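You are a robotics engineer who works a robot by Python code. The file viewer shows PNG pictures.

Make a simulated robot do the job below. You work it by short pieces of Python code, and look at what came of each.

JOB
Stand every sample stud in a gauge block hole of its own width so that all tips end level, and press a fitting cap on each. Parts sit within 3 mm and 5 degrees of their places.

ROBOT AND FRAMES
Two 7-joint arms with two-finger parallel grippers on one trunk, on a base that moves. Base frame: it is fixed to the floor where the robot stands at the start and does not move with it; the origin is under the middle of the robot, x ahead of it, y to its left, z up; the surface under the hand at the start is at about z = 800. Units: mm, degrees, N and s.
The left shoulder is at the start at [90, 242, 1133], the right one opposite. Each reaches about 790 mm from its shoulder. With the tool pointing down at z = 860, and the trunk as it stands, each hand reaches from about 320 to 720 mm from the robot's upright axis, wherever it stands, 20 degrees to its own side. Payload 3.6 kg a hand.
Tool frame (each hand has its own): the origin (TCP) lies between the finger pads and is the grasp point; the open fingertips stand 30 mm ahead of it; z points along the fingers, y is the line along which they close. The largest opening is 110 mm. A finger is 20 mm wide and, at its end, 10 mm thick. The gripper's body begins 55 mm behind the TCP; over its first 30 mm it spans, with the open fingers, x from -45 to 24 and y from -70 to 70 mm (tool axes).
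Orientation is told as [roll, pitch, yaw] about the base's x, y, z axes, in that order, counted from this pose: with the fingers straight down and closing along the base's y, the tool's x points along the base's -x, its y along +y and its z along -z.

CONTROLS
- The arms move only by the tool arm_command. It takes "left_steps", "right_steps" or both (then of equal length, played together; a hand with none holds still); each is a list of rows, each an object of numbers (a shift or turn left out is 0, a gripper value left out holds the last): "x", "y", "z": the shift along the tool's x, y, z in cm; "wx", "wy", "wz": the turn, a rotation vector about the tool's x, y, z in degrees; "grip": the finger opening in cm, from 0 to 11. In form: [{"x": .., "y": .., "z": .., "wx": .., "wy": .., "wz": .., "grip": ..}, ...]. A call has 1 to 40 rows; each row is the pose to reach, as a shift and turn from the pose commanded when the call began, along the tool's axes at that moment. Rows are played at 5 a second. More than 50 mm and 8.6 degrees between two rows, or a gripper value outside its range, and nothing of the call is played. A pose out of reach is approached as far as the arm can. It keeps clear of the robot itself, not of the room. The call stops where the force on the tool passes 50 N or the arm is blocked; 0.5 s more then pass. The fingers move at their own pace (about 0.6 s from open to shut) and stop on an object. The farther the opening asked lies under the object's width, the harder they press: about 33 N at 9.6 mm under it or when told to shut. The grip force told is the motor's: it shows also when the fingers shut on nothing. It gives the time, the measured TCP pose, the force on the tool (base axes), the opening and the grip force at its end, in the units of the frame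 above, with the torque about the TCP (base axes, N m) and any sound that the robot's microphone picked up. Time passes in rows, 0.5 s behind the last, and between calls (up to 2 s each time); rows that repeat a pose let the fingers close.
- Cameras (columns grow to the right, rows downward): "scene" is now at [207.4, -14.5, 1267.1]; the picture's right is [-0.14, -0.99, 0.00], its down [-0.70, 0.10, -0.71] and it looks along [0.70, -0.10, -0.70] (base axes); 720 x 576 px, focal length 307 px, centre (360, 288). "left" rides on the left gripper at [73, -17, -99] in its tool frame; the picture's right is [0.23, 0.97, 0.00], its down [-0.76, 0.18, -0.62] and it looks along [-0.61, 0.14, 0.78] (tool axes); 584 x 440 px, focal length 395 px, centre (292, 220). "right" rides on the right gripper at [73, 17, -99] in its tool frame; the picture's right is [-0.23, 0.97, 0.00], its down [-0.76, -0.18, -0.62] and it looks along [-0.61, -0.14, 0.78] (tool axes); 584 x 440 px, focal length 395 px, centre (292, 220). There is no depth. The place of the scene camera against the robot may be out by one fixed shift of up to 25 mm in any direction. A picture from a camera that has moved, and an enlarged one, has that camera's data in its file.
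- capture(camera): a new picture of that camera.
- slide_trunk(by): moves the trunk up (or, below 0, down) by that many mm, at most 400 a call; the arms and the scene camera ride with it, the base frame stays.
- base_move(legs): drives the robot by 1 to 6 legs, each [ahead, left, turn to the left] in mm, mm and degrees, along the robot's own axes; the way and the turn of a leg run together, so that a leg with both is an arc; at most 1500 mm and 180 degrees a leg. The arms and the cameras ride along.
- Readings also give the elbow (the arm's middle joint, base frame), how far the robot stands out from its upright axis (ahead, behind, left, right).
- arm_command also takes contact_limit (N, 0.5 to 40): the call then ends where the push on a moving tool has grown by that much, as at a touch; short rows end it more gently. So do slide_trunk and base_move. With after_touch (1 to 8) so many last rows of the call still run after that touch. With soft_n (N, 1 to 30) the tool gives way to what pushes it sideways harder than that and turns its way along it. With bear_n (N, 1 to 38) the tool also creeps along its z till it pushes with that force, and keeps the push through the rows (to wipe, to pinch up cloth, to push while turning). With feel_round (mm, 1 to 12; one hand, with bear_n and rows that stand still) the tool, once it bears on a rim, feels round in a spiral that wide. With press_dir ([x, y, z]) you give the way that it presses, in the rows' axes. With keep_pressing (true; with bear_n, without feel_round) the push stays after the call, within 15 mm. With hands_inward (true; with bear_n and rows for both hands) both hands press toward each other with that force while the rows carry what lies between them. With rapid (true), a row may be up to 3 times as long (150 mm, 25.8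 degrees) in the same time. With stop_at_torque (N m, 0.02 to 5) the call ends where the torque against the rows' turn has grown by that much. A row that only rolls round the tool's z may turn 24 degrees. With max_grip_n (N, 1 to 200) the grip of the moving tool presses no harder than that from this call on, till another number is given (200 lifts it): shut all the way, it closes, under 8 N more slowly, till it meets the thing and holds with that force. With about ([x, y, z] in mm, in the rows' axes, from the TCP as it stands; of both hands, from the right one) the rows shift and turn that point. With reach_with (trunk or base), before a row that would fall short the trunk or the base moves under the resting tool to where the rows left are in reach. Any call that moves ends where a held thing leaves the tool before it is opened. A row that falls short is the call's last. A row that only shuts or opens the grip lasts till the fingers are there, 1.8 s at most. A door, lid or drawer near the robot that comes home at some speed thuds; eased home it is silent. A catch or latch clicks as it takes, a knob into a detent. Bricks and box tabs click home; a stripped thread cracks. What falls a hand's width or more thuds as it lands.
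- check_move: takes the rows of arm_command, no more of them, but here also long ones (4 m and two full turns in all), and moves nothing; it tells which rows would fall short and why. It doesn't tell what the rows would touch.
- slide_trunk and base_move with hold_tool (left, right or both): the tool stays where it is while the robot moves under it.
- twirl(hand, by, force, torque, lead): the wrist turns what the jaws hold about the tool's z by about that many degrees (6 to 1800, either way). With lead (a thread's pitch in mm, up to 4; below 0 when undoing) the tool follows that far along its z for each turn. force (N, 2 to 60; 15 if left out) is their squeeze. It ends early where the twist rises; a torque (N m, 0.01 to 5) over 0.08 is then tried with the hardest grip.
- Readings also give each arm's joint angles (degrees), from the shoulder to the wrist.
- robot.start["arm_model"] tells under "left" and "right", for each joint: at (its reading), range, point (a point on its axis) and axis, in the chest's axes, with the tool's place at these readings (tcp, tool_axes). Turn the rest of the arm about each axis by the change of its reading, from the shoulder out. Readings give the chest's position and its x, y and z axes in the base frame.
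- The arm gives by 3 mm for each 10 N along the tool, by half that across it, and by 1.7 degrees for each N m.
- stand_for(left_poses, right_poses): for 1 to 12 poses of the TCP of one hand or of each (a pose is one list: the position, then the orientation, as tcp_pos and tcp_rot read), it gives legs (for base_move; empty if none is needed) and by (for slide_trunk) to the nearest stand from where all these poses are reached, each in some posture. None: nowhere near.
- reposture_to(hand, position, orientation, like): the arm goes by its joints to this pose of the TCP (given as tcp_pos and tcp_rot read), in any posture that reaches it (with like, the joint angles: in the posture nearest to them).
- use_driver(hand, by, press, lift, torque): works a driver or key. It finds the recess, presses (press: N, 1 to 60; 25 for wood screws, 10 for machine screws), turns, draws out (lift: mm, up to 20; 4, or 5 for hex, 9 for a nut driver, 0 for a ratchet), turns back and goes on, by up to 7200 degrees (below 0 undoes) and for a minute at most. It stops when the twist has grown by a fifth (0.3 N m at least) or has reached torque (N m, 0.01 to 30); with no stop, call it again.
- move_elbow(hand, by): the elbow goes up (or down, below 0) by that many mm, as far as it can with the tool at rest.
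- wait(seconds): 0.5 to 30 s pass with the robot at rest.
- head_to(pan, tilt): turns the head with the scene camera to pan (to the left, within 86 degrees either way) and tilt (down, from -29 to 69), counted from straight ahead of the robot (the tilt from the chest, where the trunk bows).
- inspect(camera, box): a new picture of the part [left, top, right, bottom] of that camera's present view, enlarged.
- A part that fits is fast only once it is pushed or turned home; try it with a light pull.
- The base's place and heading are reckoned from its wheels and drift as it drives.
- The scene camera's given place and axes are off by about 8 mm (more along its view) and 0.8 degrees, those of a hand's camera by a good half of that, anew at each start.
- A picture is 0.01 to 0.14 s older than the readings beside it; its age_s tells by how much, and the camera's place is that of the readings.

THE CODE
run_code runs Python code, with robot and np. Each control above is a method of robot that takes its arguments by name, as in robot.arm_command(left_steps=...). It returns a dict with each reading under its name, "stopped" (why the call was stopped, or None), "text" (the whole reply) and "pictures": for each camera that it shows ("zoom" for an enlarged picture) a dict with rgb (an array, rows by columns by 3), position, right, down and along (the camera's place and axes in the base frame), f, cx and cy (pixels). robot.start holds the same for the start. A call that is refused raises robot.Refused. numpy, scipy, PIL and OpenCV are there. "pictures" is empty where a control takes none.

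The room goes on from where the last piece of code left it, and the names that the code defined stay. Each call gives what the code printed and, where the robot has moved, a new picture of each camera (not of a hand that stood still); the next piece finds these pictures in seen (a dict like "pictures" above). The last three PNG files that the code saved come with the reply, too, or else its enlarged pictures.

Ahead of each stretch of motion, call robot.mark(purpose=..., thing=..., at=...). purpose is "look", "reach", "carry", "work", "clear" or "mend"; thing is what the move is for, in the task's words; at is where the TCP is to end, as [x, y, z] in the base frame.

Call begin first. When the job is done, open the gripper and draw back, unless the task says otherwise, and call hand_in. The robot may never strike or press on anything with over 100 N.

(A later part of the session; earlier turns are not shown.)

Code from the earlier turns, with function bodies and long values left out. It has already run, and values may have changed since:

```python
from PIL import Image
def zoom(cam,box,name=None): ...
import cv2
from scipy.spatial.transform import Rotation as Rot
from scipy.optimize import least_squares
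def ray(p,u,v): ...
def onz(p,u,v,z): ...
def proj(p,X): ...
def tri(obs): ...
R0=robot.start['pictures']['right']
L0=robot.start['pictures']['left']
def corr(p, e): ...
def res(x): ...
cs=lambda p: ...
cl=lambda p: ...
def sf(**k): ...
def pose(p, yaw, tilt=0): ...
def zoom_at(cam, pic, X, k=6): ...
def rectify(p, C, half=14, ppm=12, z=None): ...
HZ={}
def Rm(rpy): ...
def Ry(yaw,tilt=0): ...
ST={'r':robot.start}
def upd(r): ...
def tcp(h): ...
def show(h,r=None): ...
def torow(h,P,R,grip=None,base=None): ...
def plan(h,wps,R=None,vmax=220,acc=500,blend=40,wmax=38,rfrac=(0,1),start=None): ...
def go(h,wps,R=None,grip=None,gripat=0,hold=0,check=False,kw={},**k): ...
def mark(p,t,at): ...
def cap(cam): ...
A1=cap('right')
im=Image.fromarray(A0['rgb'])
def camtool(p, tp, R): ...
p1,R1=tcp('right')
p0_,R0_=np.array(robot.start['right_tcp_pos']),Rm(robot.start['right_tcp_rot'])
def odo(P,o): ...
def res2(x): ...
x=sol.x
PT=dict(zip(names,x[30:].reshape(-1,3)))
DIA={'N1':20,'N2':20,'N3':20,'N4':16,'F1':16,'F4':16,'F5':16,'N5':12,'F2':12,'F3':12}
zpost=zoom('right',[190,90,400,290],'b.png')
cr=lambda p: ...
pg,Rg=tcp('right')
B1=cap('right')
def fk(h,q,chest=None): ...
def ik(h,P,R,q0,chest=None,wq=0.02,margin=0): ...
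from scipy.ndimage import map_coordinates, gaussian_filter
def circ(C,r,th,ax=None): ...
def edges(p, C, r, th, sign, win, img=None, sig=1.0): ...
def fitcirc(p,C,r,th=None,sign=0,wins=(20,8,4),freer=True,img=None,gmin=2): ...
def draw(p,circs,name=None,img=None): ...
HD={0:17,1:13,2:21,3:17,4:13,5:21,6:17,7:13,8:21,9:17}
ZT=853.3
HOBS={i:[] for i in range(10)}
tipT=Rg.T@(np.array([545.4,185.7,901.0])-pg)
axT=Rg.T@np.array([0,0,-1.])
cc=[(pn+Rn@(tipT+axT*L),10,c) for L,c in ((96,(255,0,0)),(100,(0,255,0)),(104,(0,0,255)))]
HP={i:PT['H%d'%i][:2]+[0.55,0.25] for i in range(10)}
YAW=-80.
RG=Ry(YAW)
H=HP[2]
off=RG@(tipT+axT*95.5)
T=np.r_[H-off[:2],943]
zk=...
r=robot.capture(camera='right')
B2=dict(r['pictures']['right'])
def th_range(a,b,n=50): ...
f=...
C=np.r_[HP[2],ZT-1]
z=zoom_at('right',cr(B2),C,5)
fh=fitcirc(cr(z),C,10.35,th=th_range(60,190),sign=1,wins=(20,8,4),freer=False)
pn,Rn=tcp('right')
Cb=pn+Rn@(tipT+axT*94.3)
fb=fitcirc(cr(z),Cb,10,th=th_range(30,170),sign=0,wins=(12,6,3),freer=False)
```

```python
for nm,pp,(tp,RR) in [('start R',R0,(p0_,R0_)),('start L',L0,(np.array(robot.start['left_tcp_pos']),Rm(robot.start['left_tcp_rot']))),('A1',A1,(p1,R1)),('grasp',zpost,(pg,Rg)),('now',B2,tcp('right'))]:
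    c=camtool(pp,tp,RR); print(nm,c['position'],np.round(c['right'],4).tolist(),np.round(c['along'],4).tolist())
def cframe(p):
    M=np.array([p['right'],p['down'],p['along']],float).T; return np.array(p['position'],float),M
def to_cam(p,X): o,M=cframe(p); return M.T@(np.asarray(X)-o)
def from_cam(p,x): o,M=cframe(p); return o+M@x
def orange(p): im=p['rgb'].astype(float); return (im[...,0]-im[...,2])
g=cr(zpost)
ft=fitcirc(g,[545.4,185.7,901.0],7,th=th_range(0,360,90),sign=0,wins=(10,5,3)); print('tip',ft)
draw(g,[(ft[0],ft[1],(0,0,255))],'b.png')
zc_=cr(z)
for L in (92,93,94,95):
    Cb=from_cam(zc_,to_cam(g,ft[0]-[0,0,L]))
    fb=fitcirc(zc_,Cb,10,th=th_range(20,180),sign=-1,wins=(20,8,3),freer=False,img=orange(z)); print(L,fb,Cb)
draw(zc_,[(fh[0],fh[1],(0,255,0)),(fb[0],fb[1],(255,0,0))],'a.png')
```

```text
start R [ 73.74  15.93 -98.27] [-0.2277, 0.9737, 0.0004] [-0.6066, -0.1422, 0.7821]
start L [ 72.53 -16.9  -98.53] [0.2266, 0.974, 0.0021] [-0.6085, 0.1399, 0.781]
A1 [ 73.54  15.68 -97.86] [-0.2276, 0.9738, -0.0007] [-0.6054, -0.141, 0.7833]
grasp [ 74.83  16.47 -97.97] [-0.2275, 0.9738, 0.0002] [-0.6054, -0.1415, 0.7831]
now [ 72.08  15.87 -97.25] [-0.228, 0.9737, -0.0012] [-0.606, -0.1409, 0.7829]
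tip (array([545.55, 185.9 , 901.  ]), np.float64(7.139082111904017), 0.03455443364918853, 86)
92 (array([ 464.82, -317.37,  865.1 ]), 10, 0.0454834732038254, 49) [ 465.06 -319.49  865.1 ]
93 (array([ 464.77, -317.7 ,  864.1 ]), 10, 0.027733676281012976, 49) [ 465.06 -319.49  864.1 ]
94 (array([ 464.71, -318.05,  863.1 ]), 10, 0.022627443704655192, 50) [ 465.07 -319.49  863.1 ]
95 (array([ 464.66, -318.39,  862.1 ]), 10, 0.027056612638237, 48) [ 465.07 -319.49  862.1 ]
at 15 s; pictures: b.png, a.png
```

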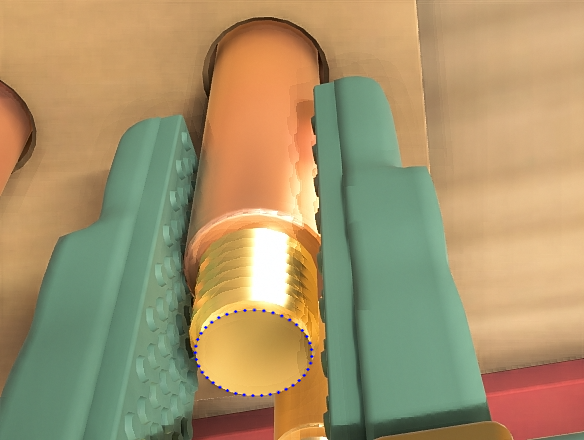

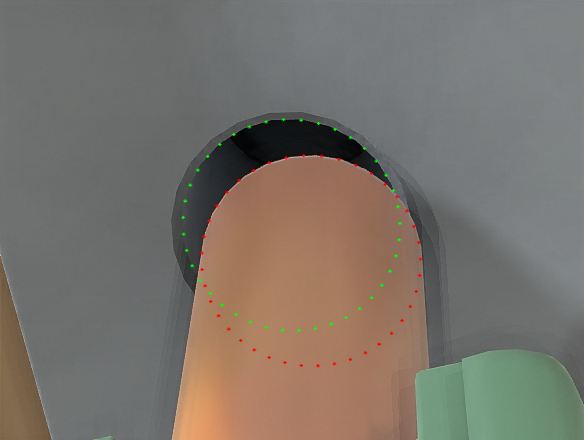

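```python
def rel(h,ds,grip=None,R=None,**kw):
    p,Rr=tcp(h)
    rows=[torow(h,p+np.asarray(d,float),Rr if R is None else R,grip) for d in ds]
    r=upd(getattr(robot,'arm_command')(**{h+'_steps':rows},**kw)); show(h,r)
    extra=[l for l in r['text'].split('\n') if not any(l.startswith(s) for s in ('t:','left_','right_','trunk travel','robot x','stands out','chest','head pan'))]
    if extra: print(extra)
    return r
d=np.array([-2.14,-0.74]); p,_=tcp('right')
mark('carry','sample stud (wide, longest)',[p[0]+d[0],p[1]+d[1],p[2]-53])
r=rel('right',[[*d,-3],[*d,-7],[*d,-11],[*d,-16],[*d,-30],[*d,-45],[*d,-50],[*d,-52.5],[*d,-54.5]],contact_limit=8)
B3=cap('right'); print(B3['position']-B2['position'])
zs_=zoom('scene',[425,215,545,311],'b.png')
```

```text
t 17.9 stop None pos [461.5, -317.6, 888.5] rot [0.4, -0.1, -80.1] F [1.3, -1.7, 0.9] T [-0.03, 0.04, 0.0] w 19.6 gf 33.3
["right joints allow a turn about the tool's z of: [310.0, -60.0]"]
[ -3.8   0.7 -55.3]
at 18 s; pictures: scene, right, b.png
```

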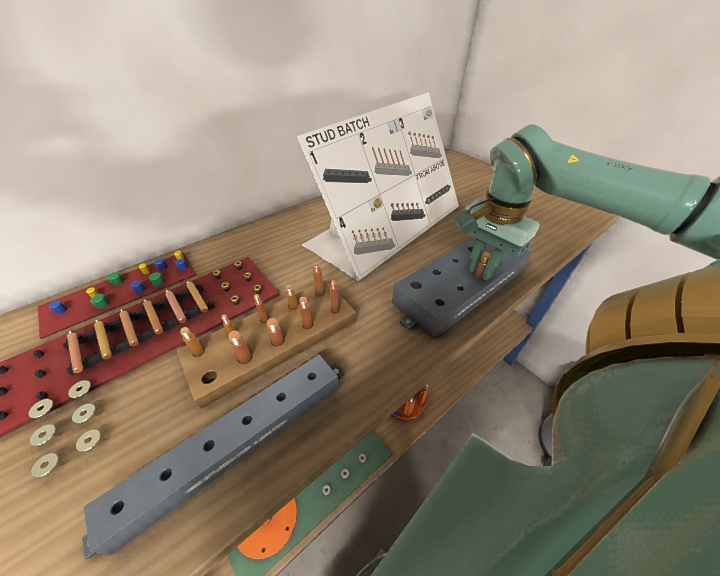

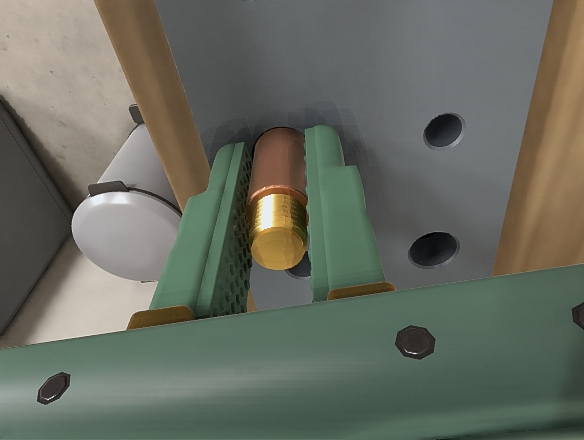

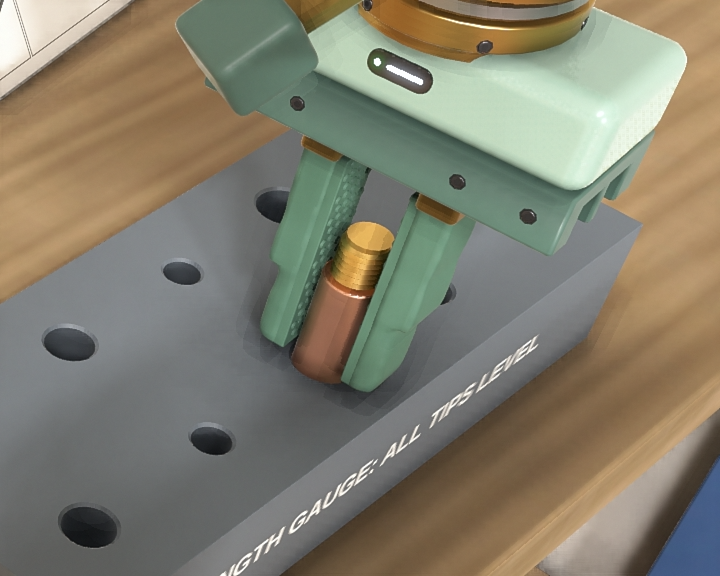

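```python
CMD={'right':(np.array([461.8,-317.0,887.8]),Rm([0.15,0.05,-80.1]))}
def extra(r): 
    e=[l for l in r['text'].split('\n') if not any(l.startswith(s) for s in ('t:','left_','right_','trunk travel','robot x','stands out','chest','head pan','right joints allow','left joints allow'))]
    if e: print('  >>',e)
    return e
def run(h,poses,grips=None,free=True,check=False,**kw):
    base=CMD[h]; grips=grips or [None]*len(poses)
    rows=[torow(h,P,Q,g,base=base) for (P,Q),g in zip(poses,grips)]
    if check:
        r=robot.check_move(**{h+'_steps':rows}); return r['text']
    r=upd(robot.arm_command(**{h+'_steps':rows},**kw)); show(h,r); e=extra(r)
    pm,Rmm=tcp(h); P,Q=poses[-1]; P=np.array(P,float)
    if r['stopped'] or any('out of reach' in l for l in e) or 'bear_n' in kw or 'soft_n' in kw: CMD[h]=(pm,Rmm); print('  cmd reset')
    else:
        dr=Rot.from_matrix(Rmm@Q.T).as_rotvec(); print('  resid',pm-P,np.degrees(dr))
        CMD[h]=(P+0.4*(pm-P),Rot.from_rotvec(0.3*dr).as_matrix()@Q) if free else (P,Q)
    return r
def path(h,wps,R=None,**k): return plan(h,wps,R,start=CMD[h],**k)
def safe_run(h,poses,grips=None,**kw):
    t=run(h,poses,grips,check=True)
    if 'every row is in reach' not in t: raise RuntimeError(t)
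    return run(h,poses,grips,**kw)
TIPZ={'N1':902.6,'N2':890.6,'N3':878.6,'N4':894.6,'N5':902.6,'F1':886.6,'F2':878.6,'F3':890.6,'F4':878.6,'F5':902.6}
LEN={n:z-806.3 for n,z in TIPZ.items()}
WN={20:'wide',16:'medium',12:'thin'}
def release_and_reach(prev,n,zc=962):
    p,R=CMD['right']; S=PT[n]; T=np.array([S[0],S[1],max(TIPZ[n]+42,0)])
    mark('clear','sample stud (%s)'%WN[DIA[prev]],[p[0],p[1],p[2]])
    run('right',[(p,R)],[DIA[prev]+16],free=False)
    mark('reach','sample stud (%s)'%WN[DIA[n]],[S[0],S[1],TIPZ[n]-14])
    pl=path('right',[[p[0],p[1],zc+12],[S[0],S[1],zc+5],T],RG,blend=[32,35],vmax=230)
    gs=[None]*len(pl); 
    if abs(DIA[n]-DIA[prev])>=3: gs[len(pl)//2]=DIA[n]+16
    safe_run('right',pl,gs); print(ST['r']['right_joint angles'])
def see_tip(n,name='a.png'):
    c=cap('right'); S=np.r_[PT[n][:2],TIPZ[n]]; z=cr(zoom_at('right',cr(c),S,5))
    f=fitcirc(z,S,DIA[n]/2-3,sign=0,wins=(16,8,3)); print('tip',f,'prior',S)
    draw(z,[(f[0],f[1],(0,0,255))],name); return z,f
release_and_reach('N1','F5')
zt,ft=see_tip('F5')
```

```text
t 18.9 stop None pos [460.8, -316.6, 889.7] rot [0.3, -0.1, -80.0] F [-0.3, -0.7, -0.6] T [-0.03, 0.0, -0.01] w 36.4 gf 0.2
  resid [-1.   0.4  1.9] [-0.12 -0.17  0.1 ]
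t 21.5 stop None pos [612.6, -44.5, 943.7] rot [0.1, -0.2, -80.0] F [-0.2, -0.2, 0.6] T [-0.02, 0.0, -0.04] w 32.2 gf 0.2
  resid [ 0.2 -0.9 -0.9] [-0.18 -0.13  0.  ]
[115.6, 53.7, -110.5, 98.4, -112.0, 96.3, -74.8]
tip (array([613.85, -44.95, 902.6 ]), np.float64(5.321932690853706), 0.07134994909119019, 53) prior [612.4 -43.6 902.6]
at 22 s; pictures: scene, right, a.png
```

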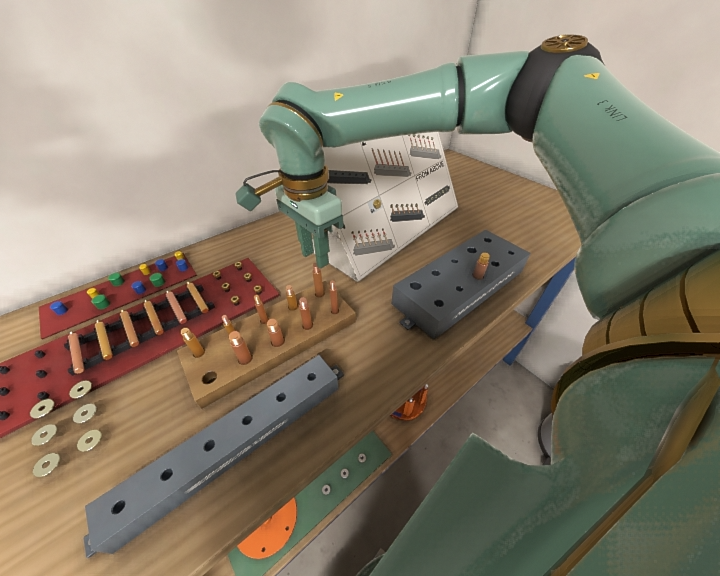

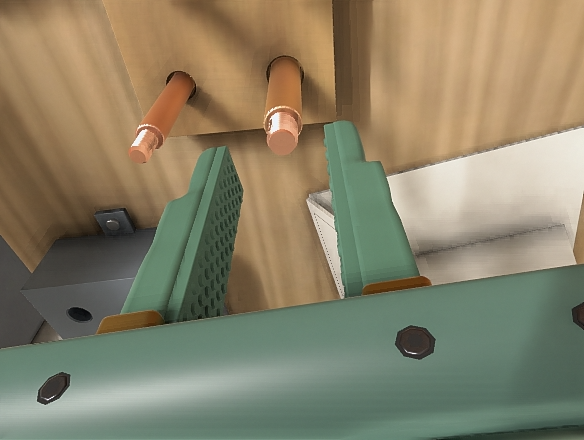

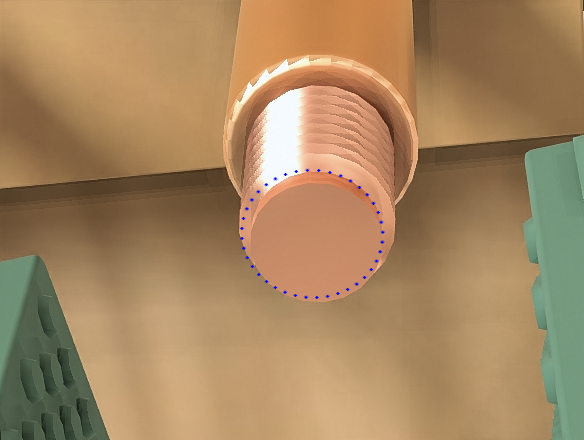

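```python
def gradmag(p,sig=1.0):
    im=p['rgb'].astype(float); gx=np.stack([gaussian_filter(im[...,k],sig,order=(0,1)) for k in range(3)],-1); gy=np.stack([gaussian_filter(im[...,k],sig,order=(1,0)) for k in range(3)],-1)
    return gx,gy
def score(p,G,C,parts,capv=6):
    tot=0;cnt=0
    for dz,r,th in parts:
        c=np.asarray(C,float)+[0,0,dz]; uv=proj(p,circ(c,r,th)); t=proj(p,circ(c,r,th+1e-3))-uv; t/=np.linalg.norm(t,axis=1)[:,None]
        co=[uv[:,1]-.5,uv[:,0]-.5]
        g=np.stack([map_coordinates(G[0][...,k],co,order=1)*t[:,1]-map_coordinates(G[1][...,k],co,order=1)*t[:,0] for k in range(3)],1)
        m=np.linalg.norm(g,axis=1); tot+=(m/(m+capv)).sum(); cnt+=len(th)
    return tot/cnt
def match(p,C,parts,rng=3.,step=.25,sig=1.5):
    G=gradmag(p,sig); C=np.array(C,float)
    for rg,st in ((rng,step),(step,step/4)):
        g=np.arange(-rg,rg+1e-6,st); best=max((score(p,G,C+[a,b,0],parts),a,b) for a in g for b in g); C=C+[best[1],best[2],0]
    return C,best[0]
def viewaz(p,C): d=np.asarray(C)[:2]-np.array(p['position'])[:2]; return np.degrees(np.arctan2(d[1],d[0]))
def tip_parts(D,az,TL=None):
    ps=[(0,D/2-3,th_range(0,354,60)),(-1,D/2-2,th_range(az-90,az+90,40))]
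    if TL: ps.append((-TL-.5,D/2,th_range(az+80,az+280,40)))
    return ps
az=viewaz(zt,ft[0]); C,s=match(zt,ft[0],tip_parts(16,az)); print(C,s)
G=gradmag(zt)
print([(TL,round(score(zt,G,C,[(-TL,8,th_range(az+80,az+280,40))]),2)) for TL in np.arange(10,17,.5)])
draw(zt,[(C,5,(0,0,255)),(C-[0,0,1],6,(0,255,0)),(C-[0,0,14.5],8,(255,255,255))],'a.png')
CTN={'right':(np.array([73.64,15.8,-98.07]),np.array([[-0.2277,0.9737,0],[-0.7620,-0.1782,-0.6226],[-0.6060,-0.1416,0.7827]]).T)}
CTN['right']=(CTN['right'][0],cframe(camtool(A1,p1,R1))[1])
def vtcp(h,raw):
    # the tool pose implied by a (raw) hand picture's camera pose
    o,M=cframe(raw); c,Mc=CTN[h]; R=M@np.linalg.inv(Mc); U,_,Vt=np.linalg.svd(R); R=U@Vt
    return o-R@c,R
c=cap('right'); vp,vR=vtcp('right',c); print(vp,tcp('right')[0],'offset',C-vp)
```

```text
[614.1 -45.7 902.6] 0.39012565056798
[(np.float64(10.0), np.float64(0.42)), (np.float64(10.5), np.float64(0.53)), (np.float64(11.0), np.float64(0.41)), (np.float64(11.5), np.float64(0.42)), (np.float64(12.0), np.float64(0.47)), (np.float64(12.5), np.float64(0.48)), (np.float64(13.0), np.float64(0.5)), (np.float64(13.5), np.float64(0.54)), (np.float64(14.0), np.float64(0.6)), (np.float64(14.5), np.float64(0.65)), (np.float64(15.0), np.float64(0.63)), (np.float64(15.5), np.float64(0.63)), (np.float64(16.0), np.float64(0.66)), (np.float64(16.5), np.float64(0.79))]
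[613.9  -45.92 944.25] [612.6 -44.5 943.7] offset [  0.2    0.22 -41.65]
at 22 s; pictures: a.png
```

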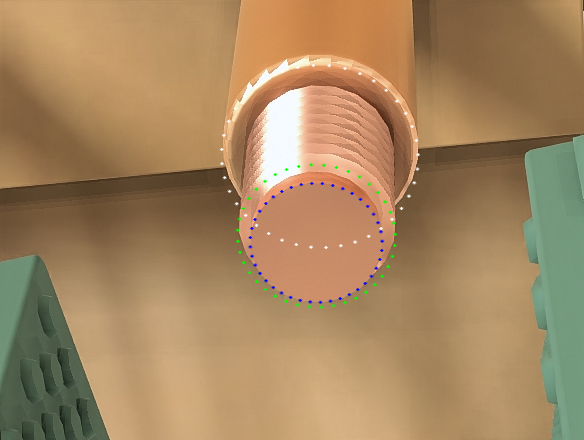

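```python
HP={i:np.array([462.7,-318.3])+Rot.from_euler('z',5.97,degrees=True).apply([58*(i//5),-58*((i%5)-2),0])[:2] for i in range(10)}
DEPTH={}
def see_tip(n,name='a.png'):
    c=cap('right'); S=np.r_[PT[n][:2],TIPZ[n]]; z=cr(zoom_at('right',cr(c),S,5))
    C,s=match(z,S,tip_parts(DIA[n],viewaz(z,S),16.2),rng=4,step=.33)
    vp,_=vtcp('right',c); print('tip',C,'score',round(s,2),'prior',S,'offset',C-vp)
    draw(z,[(C,DIA[n]/2-3,(0,0,255)),(C-[0,0,16.7],DIA[n]/2,(255,255,255))],name); return C-vp
HELD={}
def pick(n,off):
    p,R=CMD['right']; T=p+off+[0,0,-15]
    mark('reach','sample stud (%s)'%WN[DIA[n]],T)
    pl=path('right',[[T[0],T[1],p[2]-14],T],RG,vmax=130,blend=10)
    run('right',pl+[pl[-1]]*2,[None]*(len(pl)+1)+[max(DIA[n]-12,0)])
    c=cap('right'); vp,_=vtcp('right',c); zg_=(vp[2]+tcp('right')[0][2])/2
    HELD['n']=n; HELD['drop']=zg_-806.3; print('end below tcp',HELD['drop'],vp[2]-806.3)
    assert abs(ST['r']['right_gripper_width']-DIA[n])<1.5
def carry(n,i,stop=None):
    p,R=CMD['right']; H=HP[i]; zc=921+HELD['drop']; T=np.array([H[0],H[1],ZT+8+HELD['drop']])
    mark('carry','sample stud (%s)'%WN[DIA[n]],[H[0],H[1],890])
    if stop is None: pl=path('right',[[p[0],p[1],zc],[H[0],H[1],zc],T],RG,blend=[45,38],vmax=230)
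    else: pl=path('right',[[p[0],p[1],zc],[stop[0],stop[1],zc]],RG,blend=[45],vmax=230)
    safe_run('right',pl); print(ST['r']['right_joint angles'])
def see_hole(n,i,name='b.png'):
    c=cap('right'); vp,vR=vtcp('right',c); C=np.r_[HP[i],ZT-1]; z=cr(zoom_at('right',cr(c),C,5)); az=viewaz(z,C)
    Cb=vp+vR@np.array([0,0,HELD['drop']-1]); Cb[2]=(Cb[2]+tcp('right')[0][2]-HELD['drop']+1)/2
    og=orange(z)
    fb=fitcirc(z,Cb,DIA[n]/2,th=th_range(az+100,az+260),sign=-1,wins=(25,8,3),freer=False,img=og)
    fh=fitcirc(z,C,DIA[n]/2+.35,th=th_range(az+115,az+245),sign=1,wins=(22,8,3),freer=False,img=np.where(gaussian_filter(og,2)>25,20,z['rgb'].astype(float).mean(2)))
    d=fh[0][:2]-fb[0][:2]; gap=fb[0][2]-1-ZT
    print('stud',fb,Cb,'\nhole',fh,C,'\ncorr',d,'gap',gap)
    draw(z,[(fh[0],fh[1],(0,255,0)),(fb[0],fb[1],(255,0,0))],name); return d,gap
pick('F5',C-vp); carry('F5',6); d,gap=see_hole('F5',6)
```

```text
t 23.3 stop None pos [611.0, -42.0, 887.7] rot [0.1, -0.2, -80.0] F [0.4, 0.0, -0.2] T [-0.04, 0.03, 0.0] w 15.6 gf 32.8
  resid [-1.68  1.74  0.11] [-0.18 -0.13  0.  ]
end below tcp 81.04260618920921 80.68521237841833
t 26.0 stop None pos [516.3, -253.5, 940.8] rot [0.1, -0.2, -80.0] F [0.3, 0.6, -1.5] T [-0.01, -0.02, 0.02] w 15.6 gf 33.1
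  resid [ 1.95  1.08 -1.54] [-0.18 -0.13  0.  ]
[132.8, 93.9, -120.1, 111.8, -128.3, 112.2, -106.5]
stud (array([ 516.79, -256.55,  861.47]), 8.0, 0.02455905156340421, 50) [ 516.53 -255.24  861.47] 
hole (array([ 514.26, -255.63,  852.3 ]), 8.35, 0.02180088084933196, 50) [ 514.35 -254.58  852.3 ] 
corr [-2.53  0.92] gap 7.166249551759165
at 26 s; pictures: scene, right, b.png
```

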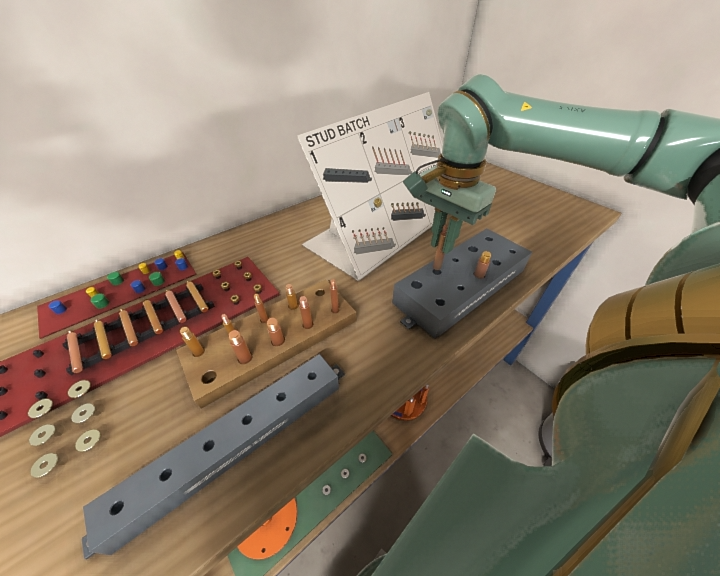

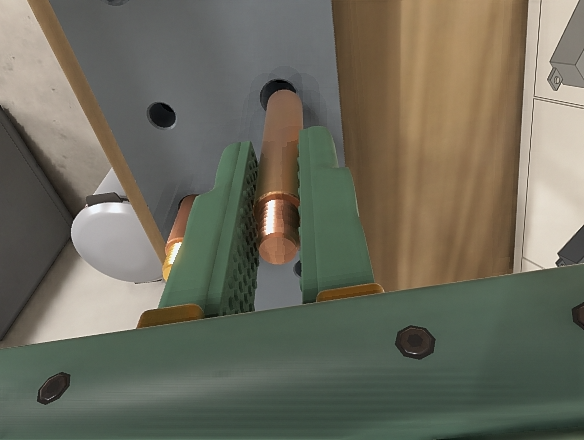

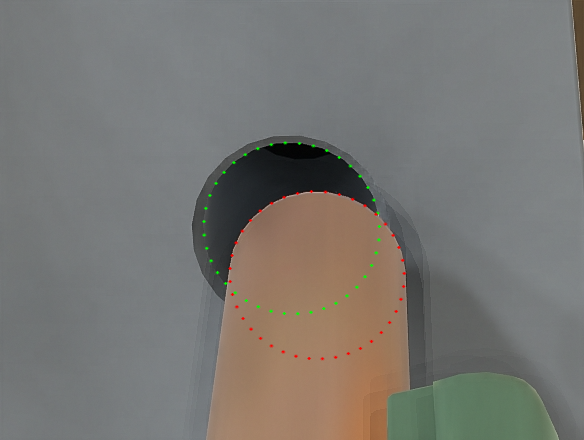

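```python
def insert(n,i,d,gap):
    D=LEN[n]-52.3; p,R=CMD['right']; tot=gap+D+1.5
    mark('carry','sample stud (%s)'%WN[DIA[n]],[p[0]+d[0],p[1]+d[1],p[2]-gap-D])
    zs=[min(2.5,gap-3),gap-1,gap+3]+list(np.linspace(gap+3,tot-5,3)[1:])+[tot-2,tot]
    z0=tcp('right')[0][2]
    r=run('right',[(p+[d[0],d[1],-z],R) for z in zs],free=False,contact_limit=8)
    print('went down',z0-tcp('right')[0][2],'expected',gap+D)
    return r
insert('F5',6,d,gap)
zs_=zoom('scene',[400,215,520,311],'b.png')
```

```text
t 28.8 stop None pos [514.1, -254.3, 890.4] rot [0.4, -0.1, -80.0] F [2.1, 2.0, -0.9] T [0.06, -0.1, -0.02] w 15.6 gf 32.8
  resid [ 1.5  -1.07  1.34] [ 0.02 -0.37  0.  ]
went down 50.39999999999998 expected 51.166249551759236
at 29 s; pictures: scene, right, b.png
```

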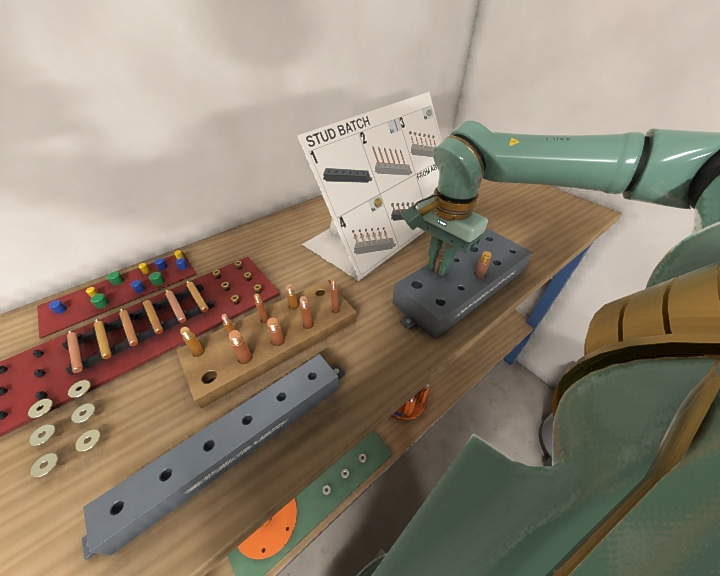

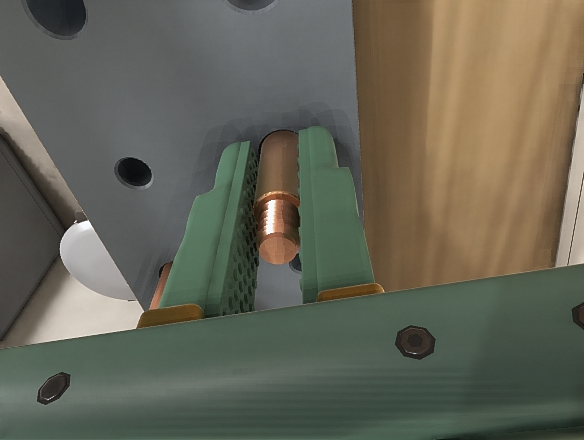

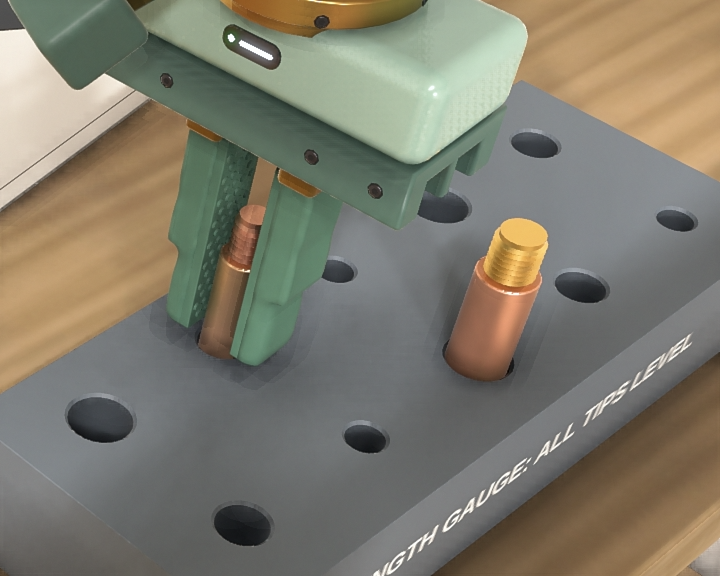

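```python
def run(h,poses,grips=None,free=True,check=False,**kw):
    base=CMD[h]; grips=grips or [None]*len(poses)
    rows=[torow(h,P,Q,g,base=base) for (P,Q),g in zip(poses,grips)]
    if check:
        r=robot.check_move(**{h+'_steps':rows}); return r['text']
    r=upd(robot.arm_command(**{h+'_steps':rows},**kw)); show(h,r); e=extra(r)
    pm,Rmm=tcp(h); P,Q=poses[-1]; P=np.array(P,float)
    if r['stopped'] or any('out of reach' in l for l in e) or 'bear_n' in kw or 'soft_n' in kw: CMD[h]=(pm,Rmm); print('  cmd reset')
    else:
        dr=Rot.from_matrix(Rmm@Q.T).as_rotvec(); print('  resid',pm-P,np.degrees(dr))
        CMD[h]=(P+0.2*(pm-P),Rot.from_rotvec(0.2*dr).as_matrix()@Q) if free else (P,Q)
    return r
def insert(n,i,d,gap):
    D=LEN[n]-52.3; p,R=CMD['right']; tot=gap+D+2.2
    mark('carry','sample stud (%s)'%WN[DIA[n]],[p[0]+d[0],p[1]+d[1],p[2]-gap-D])
    zs=[min(2.5,gap-3),gap-1,gap+3]+list(np.linspace(gap+3,tot-5,3)[1:])+[tot-2,tot]
    z0=tcp('right')[0][2]
    r=run('right',[(p+[d[0],d[1],-z],R) for z in zs],free=False,contact_limit=8)
    print('went down',z0-tcp('right')[0][2],'expected',gap+D)
    return r
def fetch(prev,n,i,stop=None):
    release_and_reach(prev,n); off=see_tip(n)
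    assert np.linalg.norm(off[:2])<4.5
    pick(n,off); carry(n,i,stop)
    if stop is None: return see_hole(n,i)
d,gap=fetch('F5','N4',0)
```

```text
t 29.4 stop None pos [512.7, -253.1, 888.6] rot [0.1, 0.2, -79.9] F [0.2, -0.6, 1.1] T [-0.02, 0.01, 0.05] w 32.2 gf 0.1
  resid [ 0.1   0.13 -0.46] [ 0.27 -0.02  0.1 ]
t 32.2 stop None pos [552.7, 11.7, 937.5] rot [0.0, 0.1, -79.9] F [1.0, 0.1, -0.1] T [0.0, -0.02, 0.02] w 32.2 gf 0.1
  resid [-0.92  0.12  0.9 ] [0.1  0.02 0.1 ]
[112.1, 51.9, -105.6, 111.9, -115.7, 97.0, -58.9]
tip [553.66  10.55 894.6 ] score 0.45 prior [553.62  11.58 894.6 ] offset [  0.62   0.22 -41.41]
t 33.9 stop None pos [554.4, 11.4, 882.1] rot [-0.1, 0.1, -80.0] F [-0.6, 0.3, 0.0] T [0.0, 0.02, -0.01] w 15.4 gf 33.2
  resid [ 0.35 -0.42  1.73] [0.08 0.12 0.  ]
end below tcp 75.34205701932763 74.88411403865518
t 36.6 stop None pos [449.2, -202.9, 934.9] rot [-0.1, 0.1, -80.0] F [-0.5, 0.8, -1.0] T [-0.02, -0.01, 0.04] w 15.3 gf 33.0
  resid [-1.44  0.03 -1.74] [0.08 0.12 0.  ]
[127.4, 100.7, -114.5, 130.7, -130.8, 115.1, -95.5]
stud (array([ 449.27, -204.11,  860.49]), 8.0, 0.020715739301765623, 50) [ 449.21 -204.65  860.49] 
hole (array([ 450.23, -202.96,  852.3 ]), 8.35, 0.02042852995645994, 49) [ 450.64 -202.93  852.3 ] 
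corr [0.96 1.16] gap 6.185543792545559
at 37 s; pictures: scene, right, a.png, b.png
```

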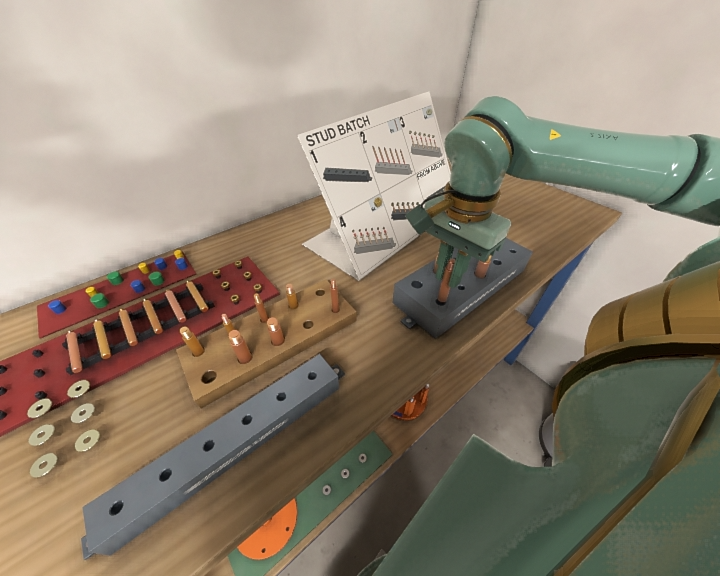

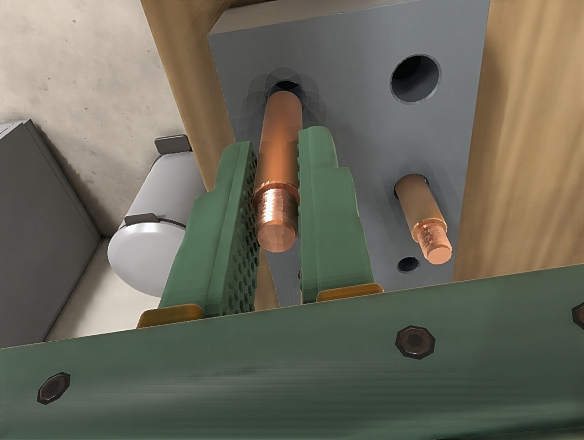

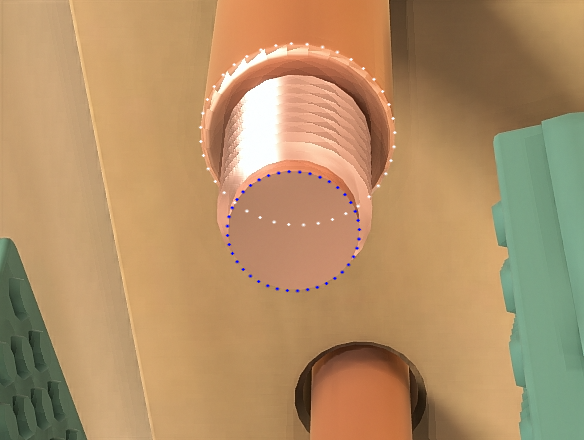

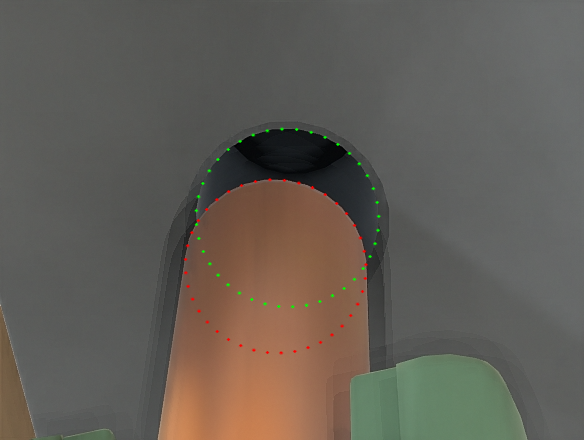

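```python
def ins_ok(n,i,d,gap):
    z0=tcp('right')[0][2]; r=insert(n,i,d,gap)
    went=z0-tcp('right')[0][2]
    assert abs(went-(gap+LEN[n]-52.3))<3.5, 'depth off'
    assert np.linalg.norm(r['right_ft_force'][:2])<10
ins_ok('N4',0,d,gap)
d,gap=fetch('N4','N2',5)
```

```text
t 39.2 stop None pos [451.7, -203.0, 892.2] rot [-0.2, 0.1, -80.0] F [-1.2, -1.4, -0.1] T [-0.06, 0.08, 0.0] w 15.3 gf 32.8
  resid [ 0.39 -1.23  0.29] [0.05 0.19 0.  ]
went down 42.69999999999993 expected 42.18554379254563
t 40.1 stop None pos [451.1, -202.7, 891.7] rot [-0.2, 0.1, -80.0] F [1.6, 0.6, -0.7] T [-0.03, 0.0, 0.01] w 32.2 gf 0.0
  resid [-0.21 -0.93 -0.21] [0.05 0.19 0.  ]
t 43.0 stop None pos [546.4, 126.9, 935.6] rot [-0.1, 0.0, -79.9] F [0.4, 1.1, -0.2] T [-0.04, -0.03, 0.01] w 36.3 gf 0.0
  resid [-1.94 -0.67  3.  ] [-0.02  0.1   0.1 ]
[110.6, 32.1, -104.1, 103.5, -112.7, 94.9, -47.0]
tip [548.3 125.8 890.6] score 0.48 prior [548.34 127.57 890.6 ] offset [  1.28   0.78 -42.65]
t 44.6 stop None pos [549.2, 126.8, 876.1] rot [-0.1, 0.0, -80.0] F [-0.9, 0.8, 0.2] T [0.01, 0.02, 0.04] w 19.4 gf 32.3
  resid [-0.04 -1.42  0.55] [-0.02  0.1   0.  ]
end below tcp 70.06561040511258 70.33122081022509
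t 47.6 stop None pos [507.0, -197.1, 930.1] rot [-0.1, 0.0, -80.0] F [0.2, 0.8, -1.6] T [-0.03, 0.01, 0.0] w 19.4 gf 33.1
  resid [-1.32 -0.2  -1.27] [-0.02  0.1   0.  ]
[124.3, 89.1, -116.3, 119.0, -124.4, 105.4, -91.7]
stud (array([ 508.4 , -197.62,  860.26]), 10.0, 0.017332529307885203, 50) [ 508.44 -197.59  860.26] 
hole (array([ 509.  , -196.53,  852.3 ]), 10.35, 0.022014287220686768, 50) [ 508.32 -196.9   852.3 ] 
corr [0.6 1.1] gap 5.96162968638896
at 48 s; pictures: scene, right, a.png, b.png
```

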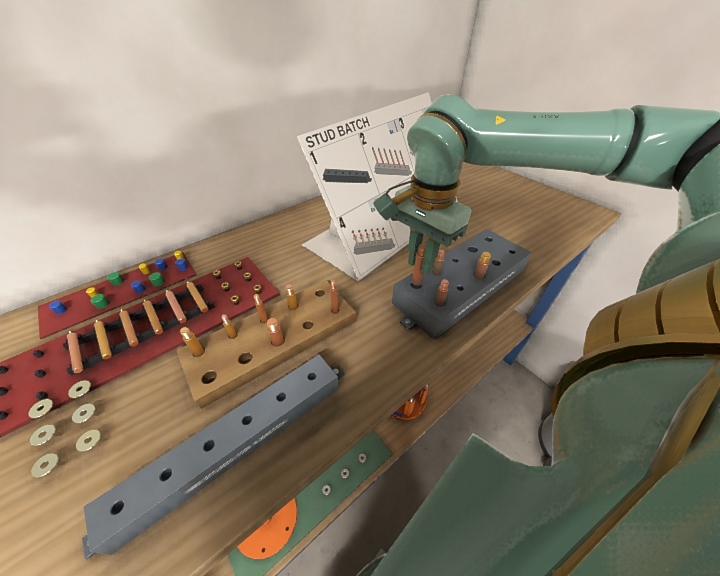

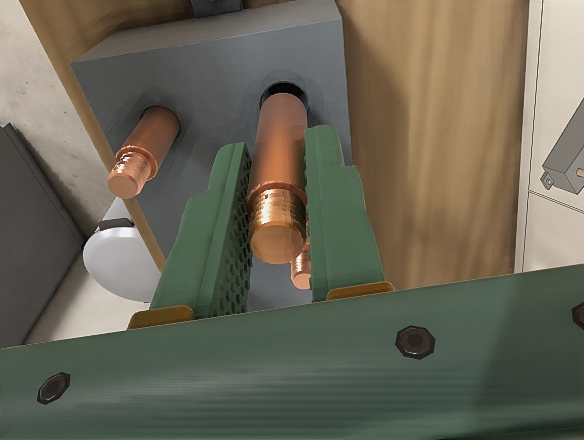

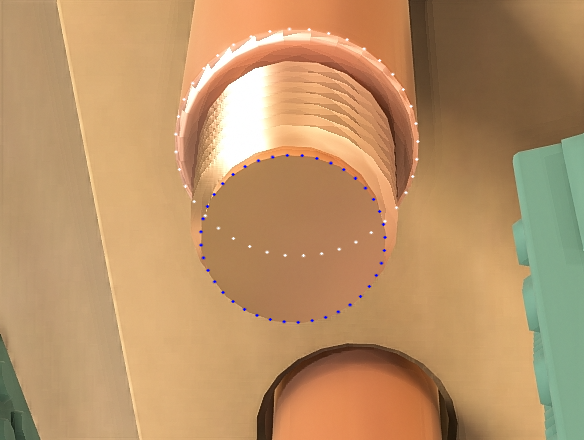

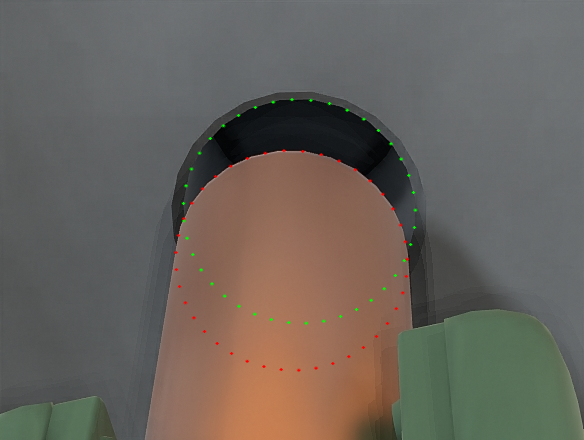

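```python
ins_ok('N2',5,d,gap)
fetch('N2','F1',9,stop=(542,-332))
c=cap('right'); C=np.r_[HP[7],ZT-1]; z=cr(zoom_at('right',cr(c),C,6)); f=fitcirc(z,C,6.35,sign=1,wins=(25,8,3)); print(f)
im=np.clip(z['rgb'].astype(float)*2,0,255).astype(np.uint8)
draw(z,[(f[0]-[0,0,31],6.35,(0,255,0)),(f[0]-[0,0,43],6.35,(255,0,0))],'b.png',img=im)
```

```text
t 49.2 stop stopped in row 4 (right hand): the force on the tool changed by as much as was asked; the commanded pose now lies on the row's line, as far along as the tool got pos [509.7, -196.7, 919.3] rot [-0.2, 0.0, -80.0] F [-2.9, 0.0, -1.2] T [-0.03, 0.1, 0.01] w 19.4 gf 32.3
  >> ["stopped in row 4 (right hand): the force on the tool changed by as much as was asked; the commanded pose now lies on the row's line, as far along as the tool got"]
  cmd reset
went down 10.800000000000068 expected 37.96162968638903
Traceback (most recent call last):
  File "code34", line 2, in <module>
    ins_ok('N2',5,d,gap)
    ~~~~~~^^^^^^^^^^^^^^
  File "code33", line 5, in ins_ok
    assert abs(went-(gap+LEN[n]-52.3))<3.5, 'depth off'
           ^^^^^^^^^^^^^^^^^^^^^^^^^^^^^^^
AssertionError: depth off
at 49 s; pictures: scene, right
```

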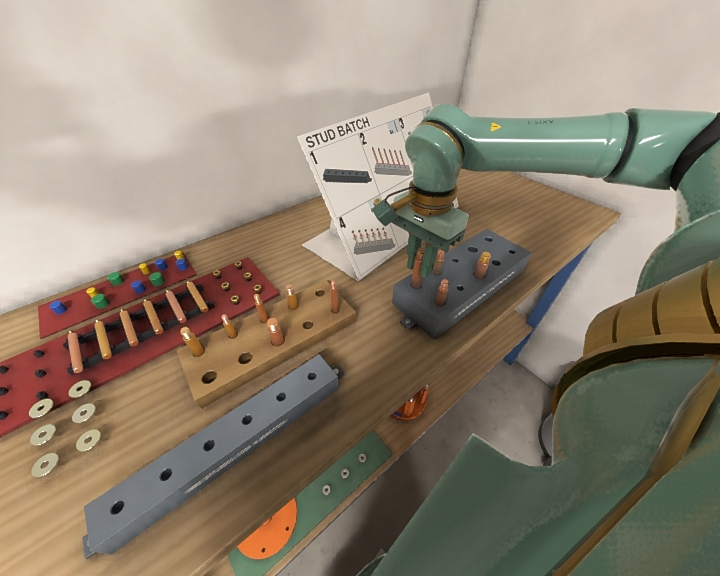

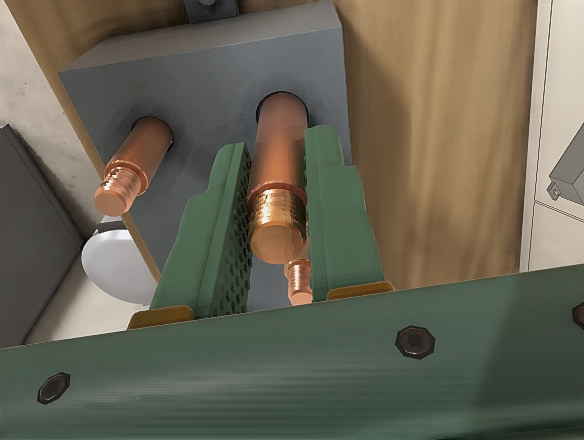

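```python
p,R=CMD['right']
mark('carry','sample stud (wide)',[p[0]-.8,p[1],p[2]-27])
r=run('right',[(p+[-.8,0,-z],R) for z in (4,12,22,26,29)],free=False,contact_limit=12)
```

```text
t 50.9 stop None pos [508.5, -196.4, 890.1] rot [-0.2, 0.0, -80.0] F [-1.2, 0.0, -1.2] T [0.0, 0.03, 0.02] w 19.4 gf 33.1
  resid [-0.4  0.3 -0.2] [0. 0. 0.]
at 51 s; pictures: scene, right
```

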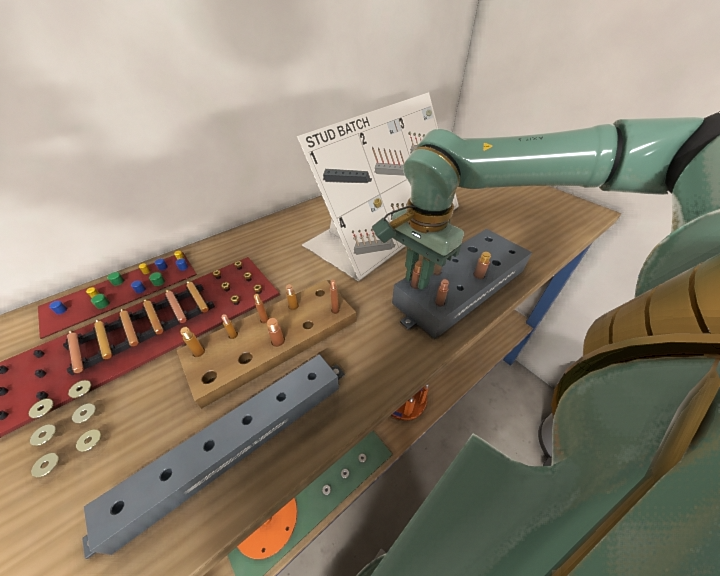

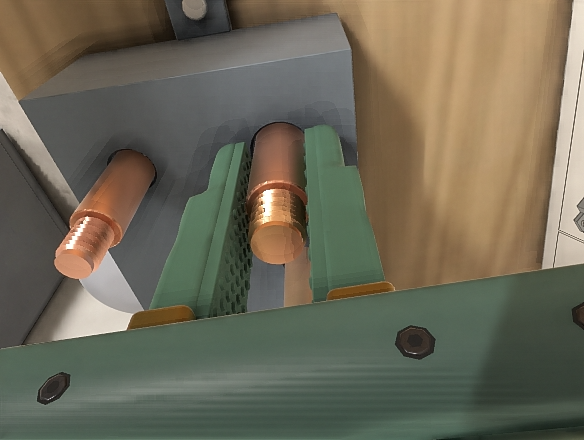

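```python
def insert(n,i,d,gap):
    D=LEN[n]-52.3; p,R=CMD['right']; tot=gap+D+2.5
    d=d+0.55*(tcp('right')[0]-p)[:2]
    mark('carry','sample stud (%s)'%WN[DIA[n]],[p[0]+d[0],p[1]+d[1],p[2]-gap-D])
    zs=[min(2.5,gap-3),gap-1,gap+3]+list(np.linspace(gap+3,tot-5,3)[1:])+[tot-2,tot]
    z0=tcp('right')[0][2]
    r=run('right',[(p+[d[0],d[1],-z],R) for z in zs],free=False,contact_limit=13)
    print('went down',z0-tcp('right')[0][2],'expected',gap+D)
    return r
fetch('N2','F1',9,stop=(542,-332))
c=cap('right'); C=np.r_[HP[7],ZT-1]; z=cr(zoom_at('right',cr(c),C,6)); f=fitcirc(z,C,6.35,sign=1,wins=(25,8,3)); print(f)
im=np.clip(z['rgb'].astype(float)*2,0,255).astype(np.uint8)
draw(z,[(f[0]-[0,0,31],6.35,(0,255,0)),(f[0]-[0,0,43],6.35,(255,0,0))],'b.png',img=im)
```

```text
t 51.5 stop None pos [509.5, -196.7, 890.7] rot [-0.2, 0.0, -80.0] F [-0.3, -0.1, -0.8] T [-0.01, 0.02, 0.02] w 36.4 gf 0.1
  resid [0.6 0.  0.4] [0. 0. 0.]
t 54.9 stop None pos [600.2, 188.5, 930.7] rot [0.0, 0.1, -79.9] F [0.4, -0.5, -0.2] T [-0.03, 0.0, -0.06] w 32.5 gf 0.1
  resid [-0.51 -0.02  2.1 ] [0.1  0.02 0.1 ]
[107.7, 18.4, -102.4, 81.1, -111.7, 96.8, -56.3]
tip [601.99 186.08 886.6 ] score 0.48 prior [600.71 188.52 886.6 ] offset [  1.    -0.59 -43.69]
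t 56.5 stop None pos [601.1, 188.8, 871.2] rot [-0.1, 0.1, -80.0] F [0.3, 0.7, 0.5] T [0.01, 0.05, 0.02] w 15.1 gf 32.9
  resid [-0.5   0.88  0.87] [0.08 0.12 0.  ]
end below tcp 64.99519483802726 65.09038967605443
t 60.1 stop None pos [541.0, -332.6, 986.5] rot [0.0, 0.1, -79.9] F [-0.7, -0.1, -1.5] T [-0.03, 0.04, 0.0] w 15.1 gf 32.5
  resid [-1.  -0.6  0.5] [0.1  0.02 0.1 ]
[130.1, 92.6, -110.1, 94.3, -132.7, 122.3, -128.6]
(array([ 519.56, -312.55,  852.3 ]), np.float64(6.352922995892478), 0.020304950364719687, 90)
at 60 s; pictures: scene, right, a.png, b.png
```

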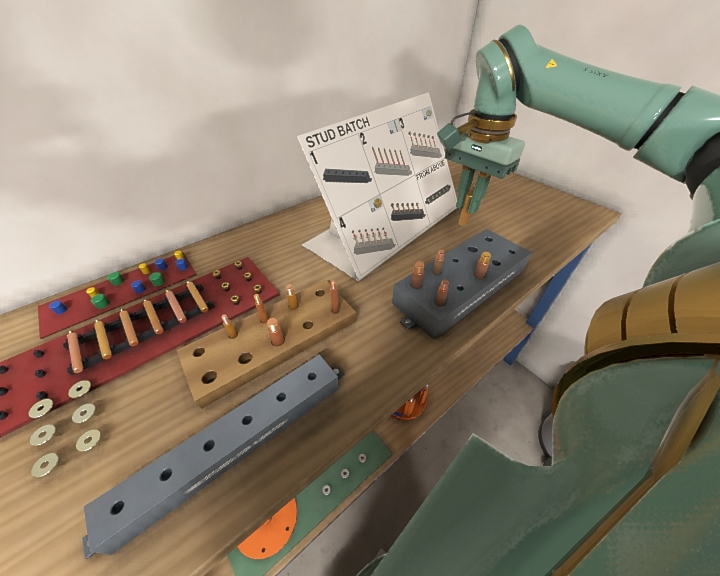

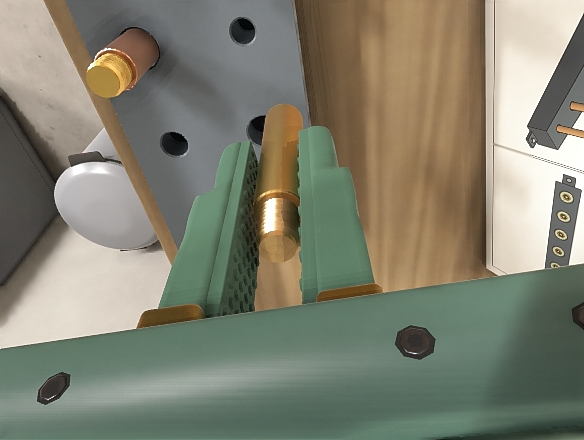

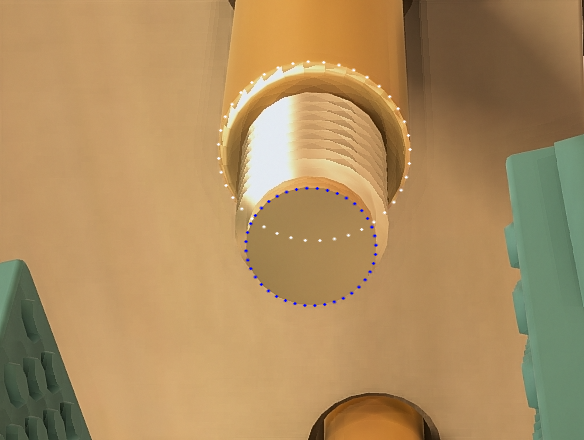

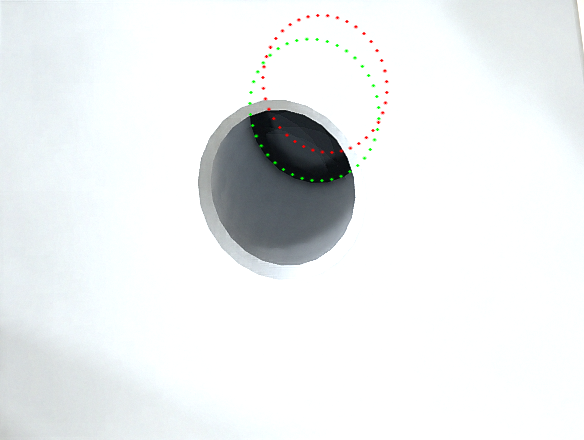

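```python
p,R=CMD['right']; H=HP[9]
mark('carry','sample stud (medium)',[H[0],H[1],890])
safe_run('right',path('right',[[H[0],H[1],p[2]],[H[0],H[1],ZT+8+HELD['drop']]],RG,blend=50,vmax=200)); print(ST['r']['right_joint angles'])
d,gap=see_hole('F1',9)
```

```text
t 61.7 stop None pos [532.7, -426.8, 926.9] rot [0.1, 0.0, -79.9] F [0.0, 0.8, -1.8] T [-0.02, 0.02, 0.0] w 15.1 gf 33.2
  resid [0.25 0.84 0.6 ] [ 0.02 -0.1   0.1 ]
[122.6, 94.5, -112.5, 77.6, -125.4, 107.1, -139.0]
stud (array([ 533.77, -428.78,  863.06]), 8.0, 0.0225410105769841, 50) [ 533.55 -427.75  863.06] 
hole (array([ 532.58, -428.6 ,  852.3 ]), 8.35, 0.02137642425891606, 50) [ 532.45 -427.64  852.3 ] 
corr [-1.19  0.18] gap 8.75642447519408
at 62 s; pictures: scene, right, b.png
```

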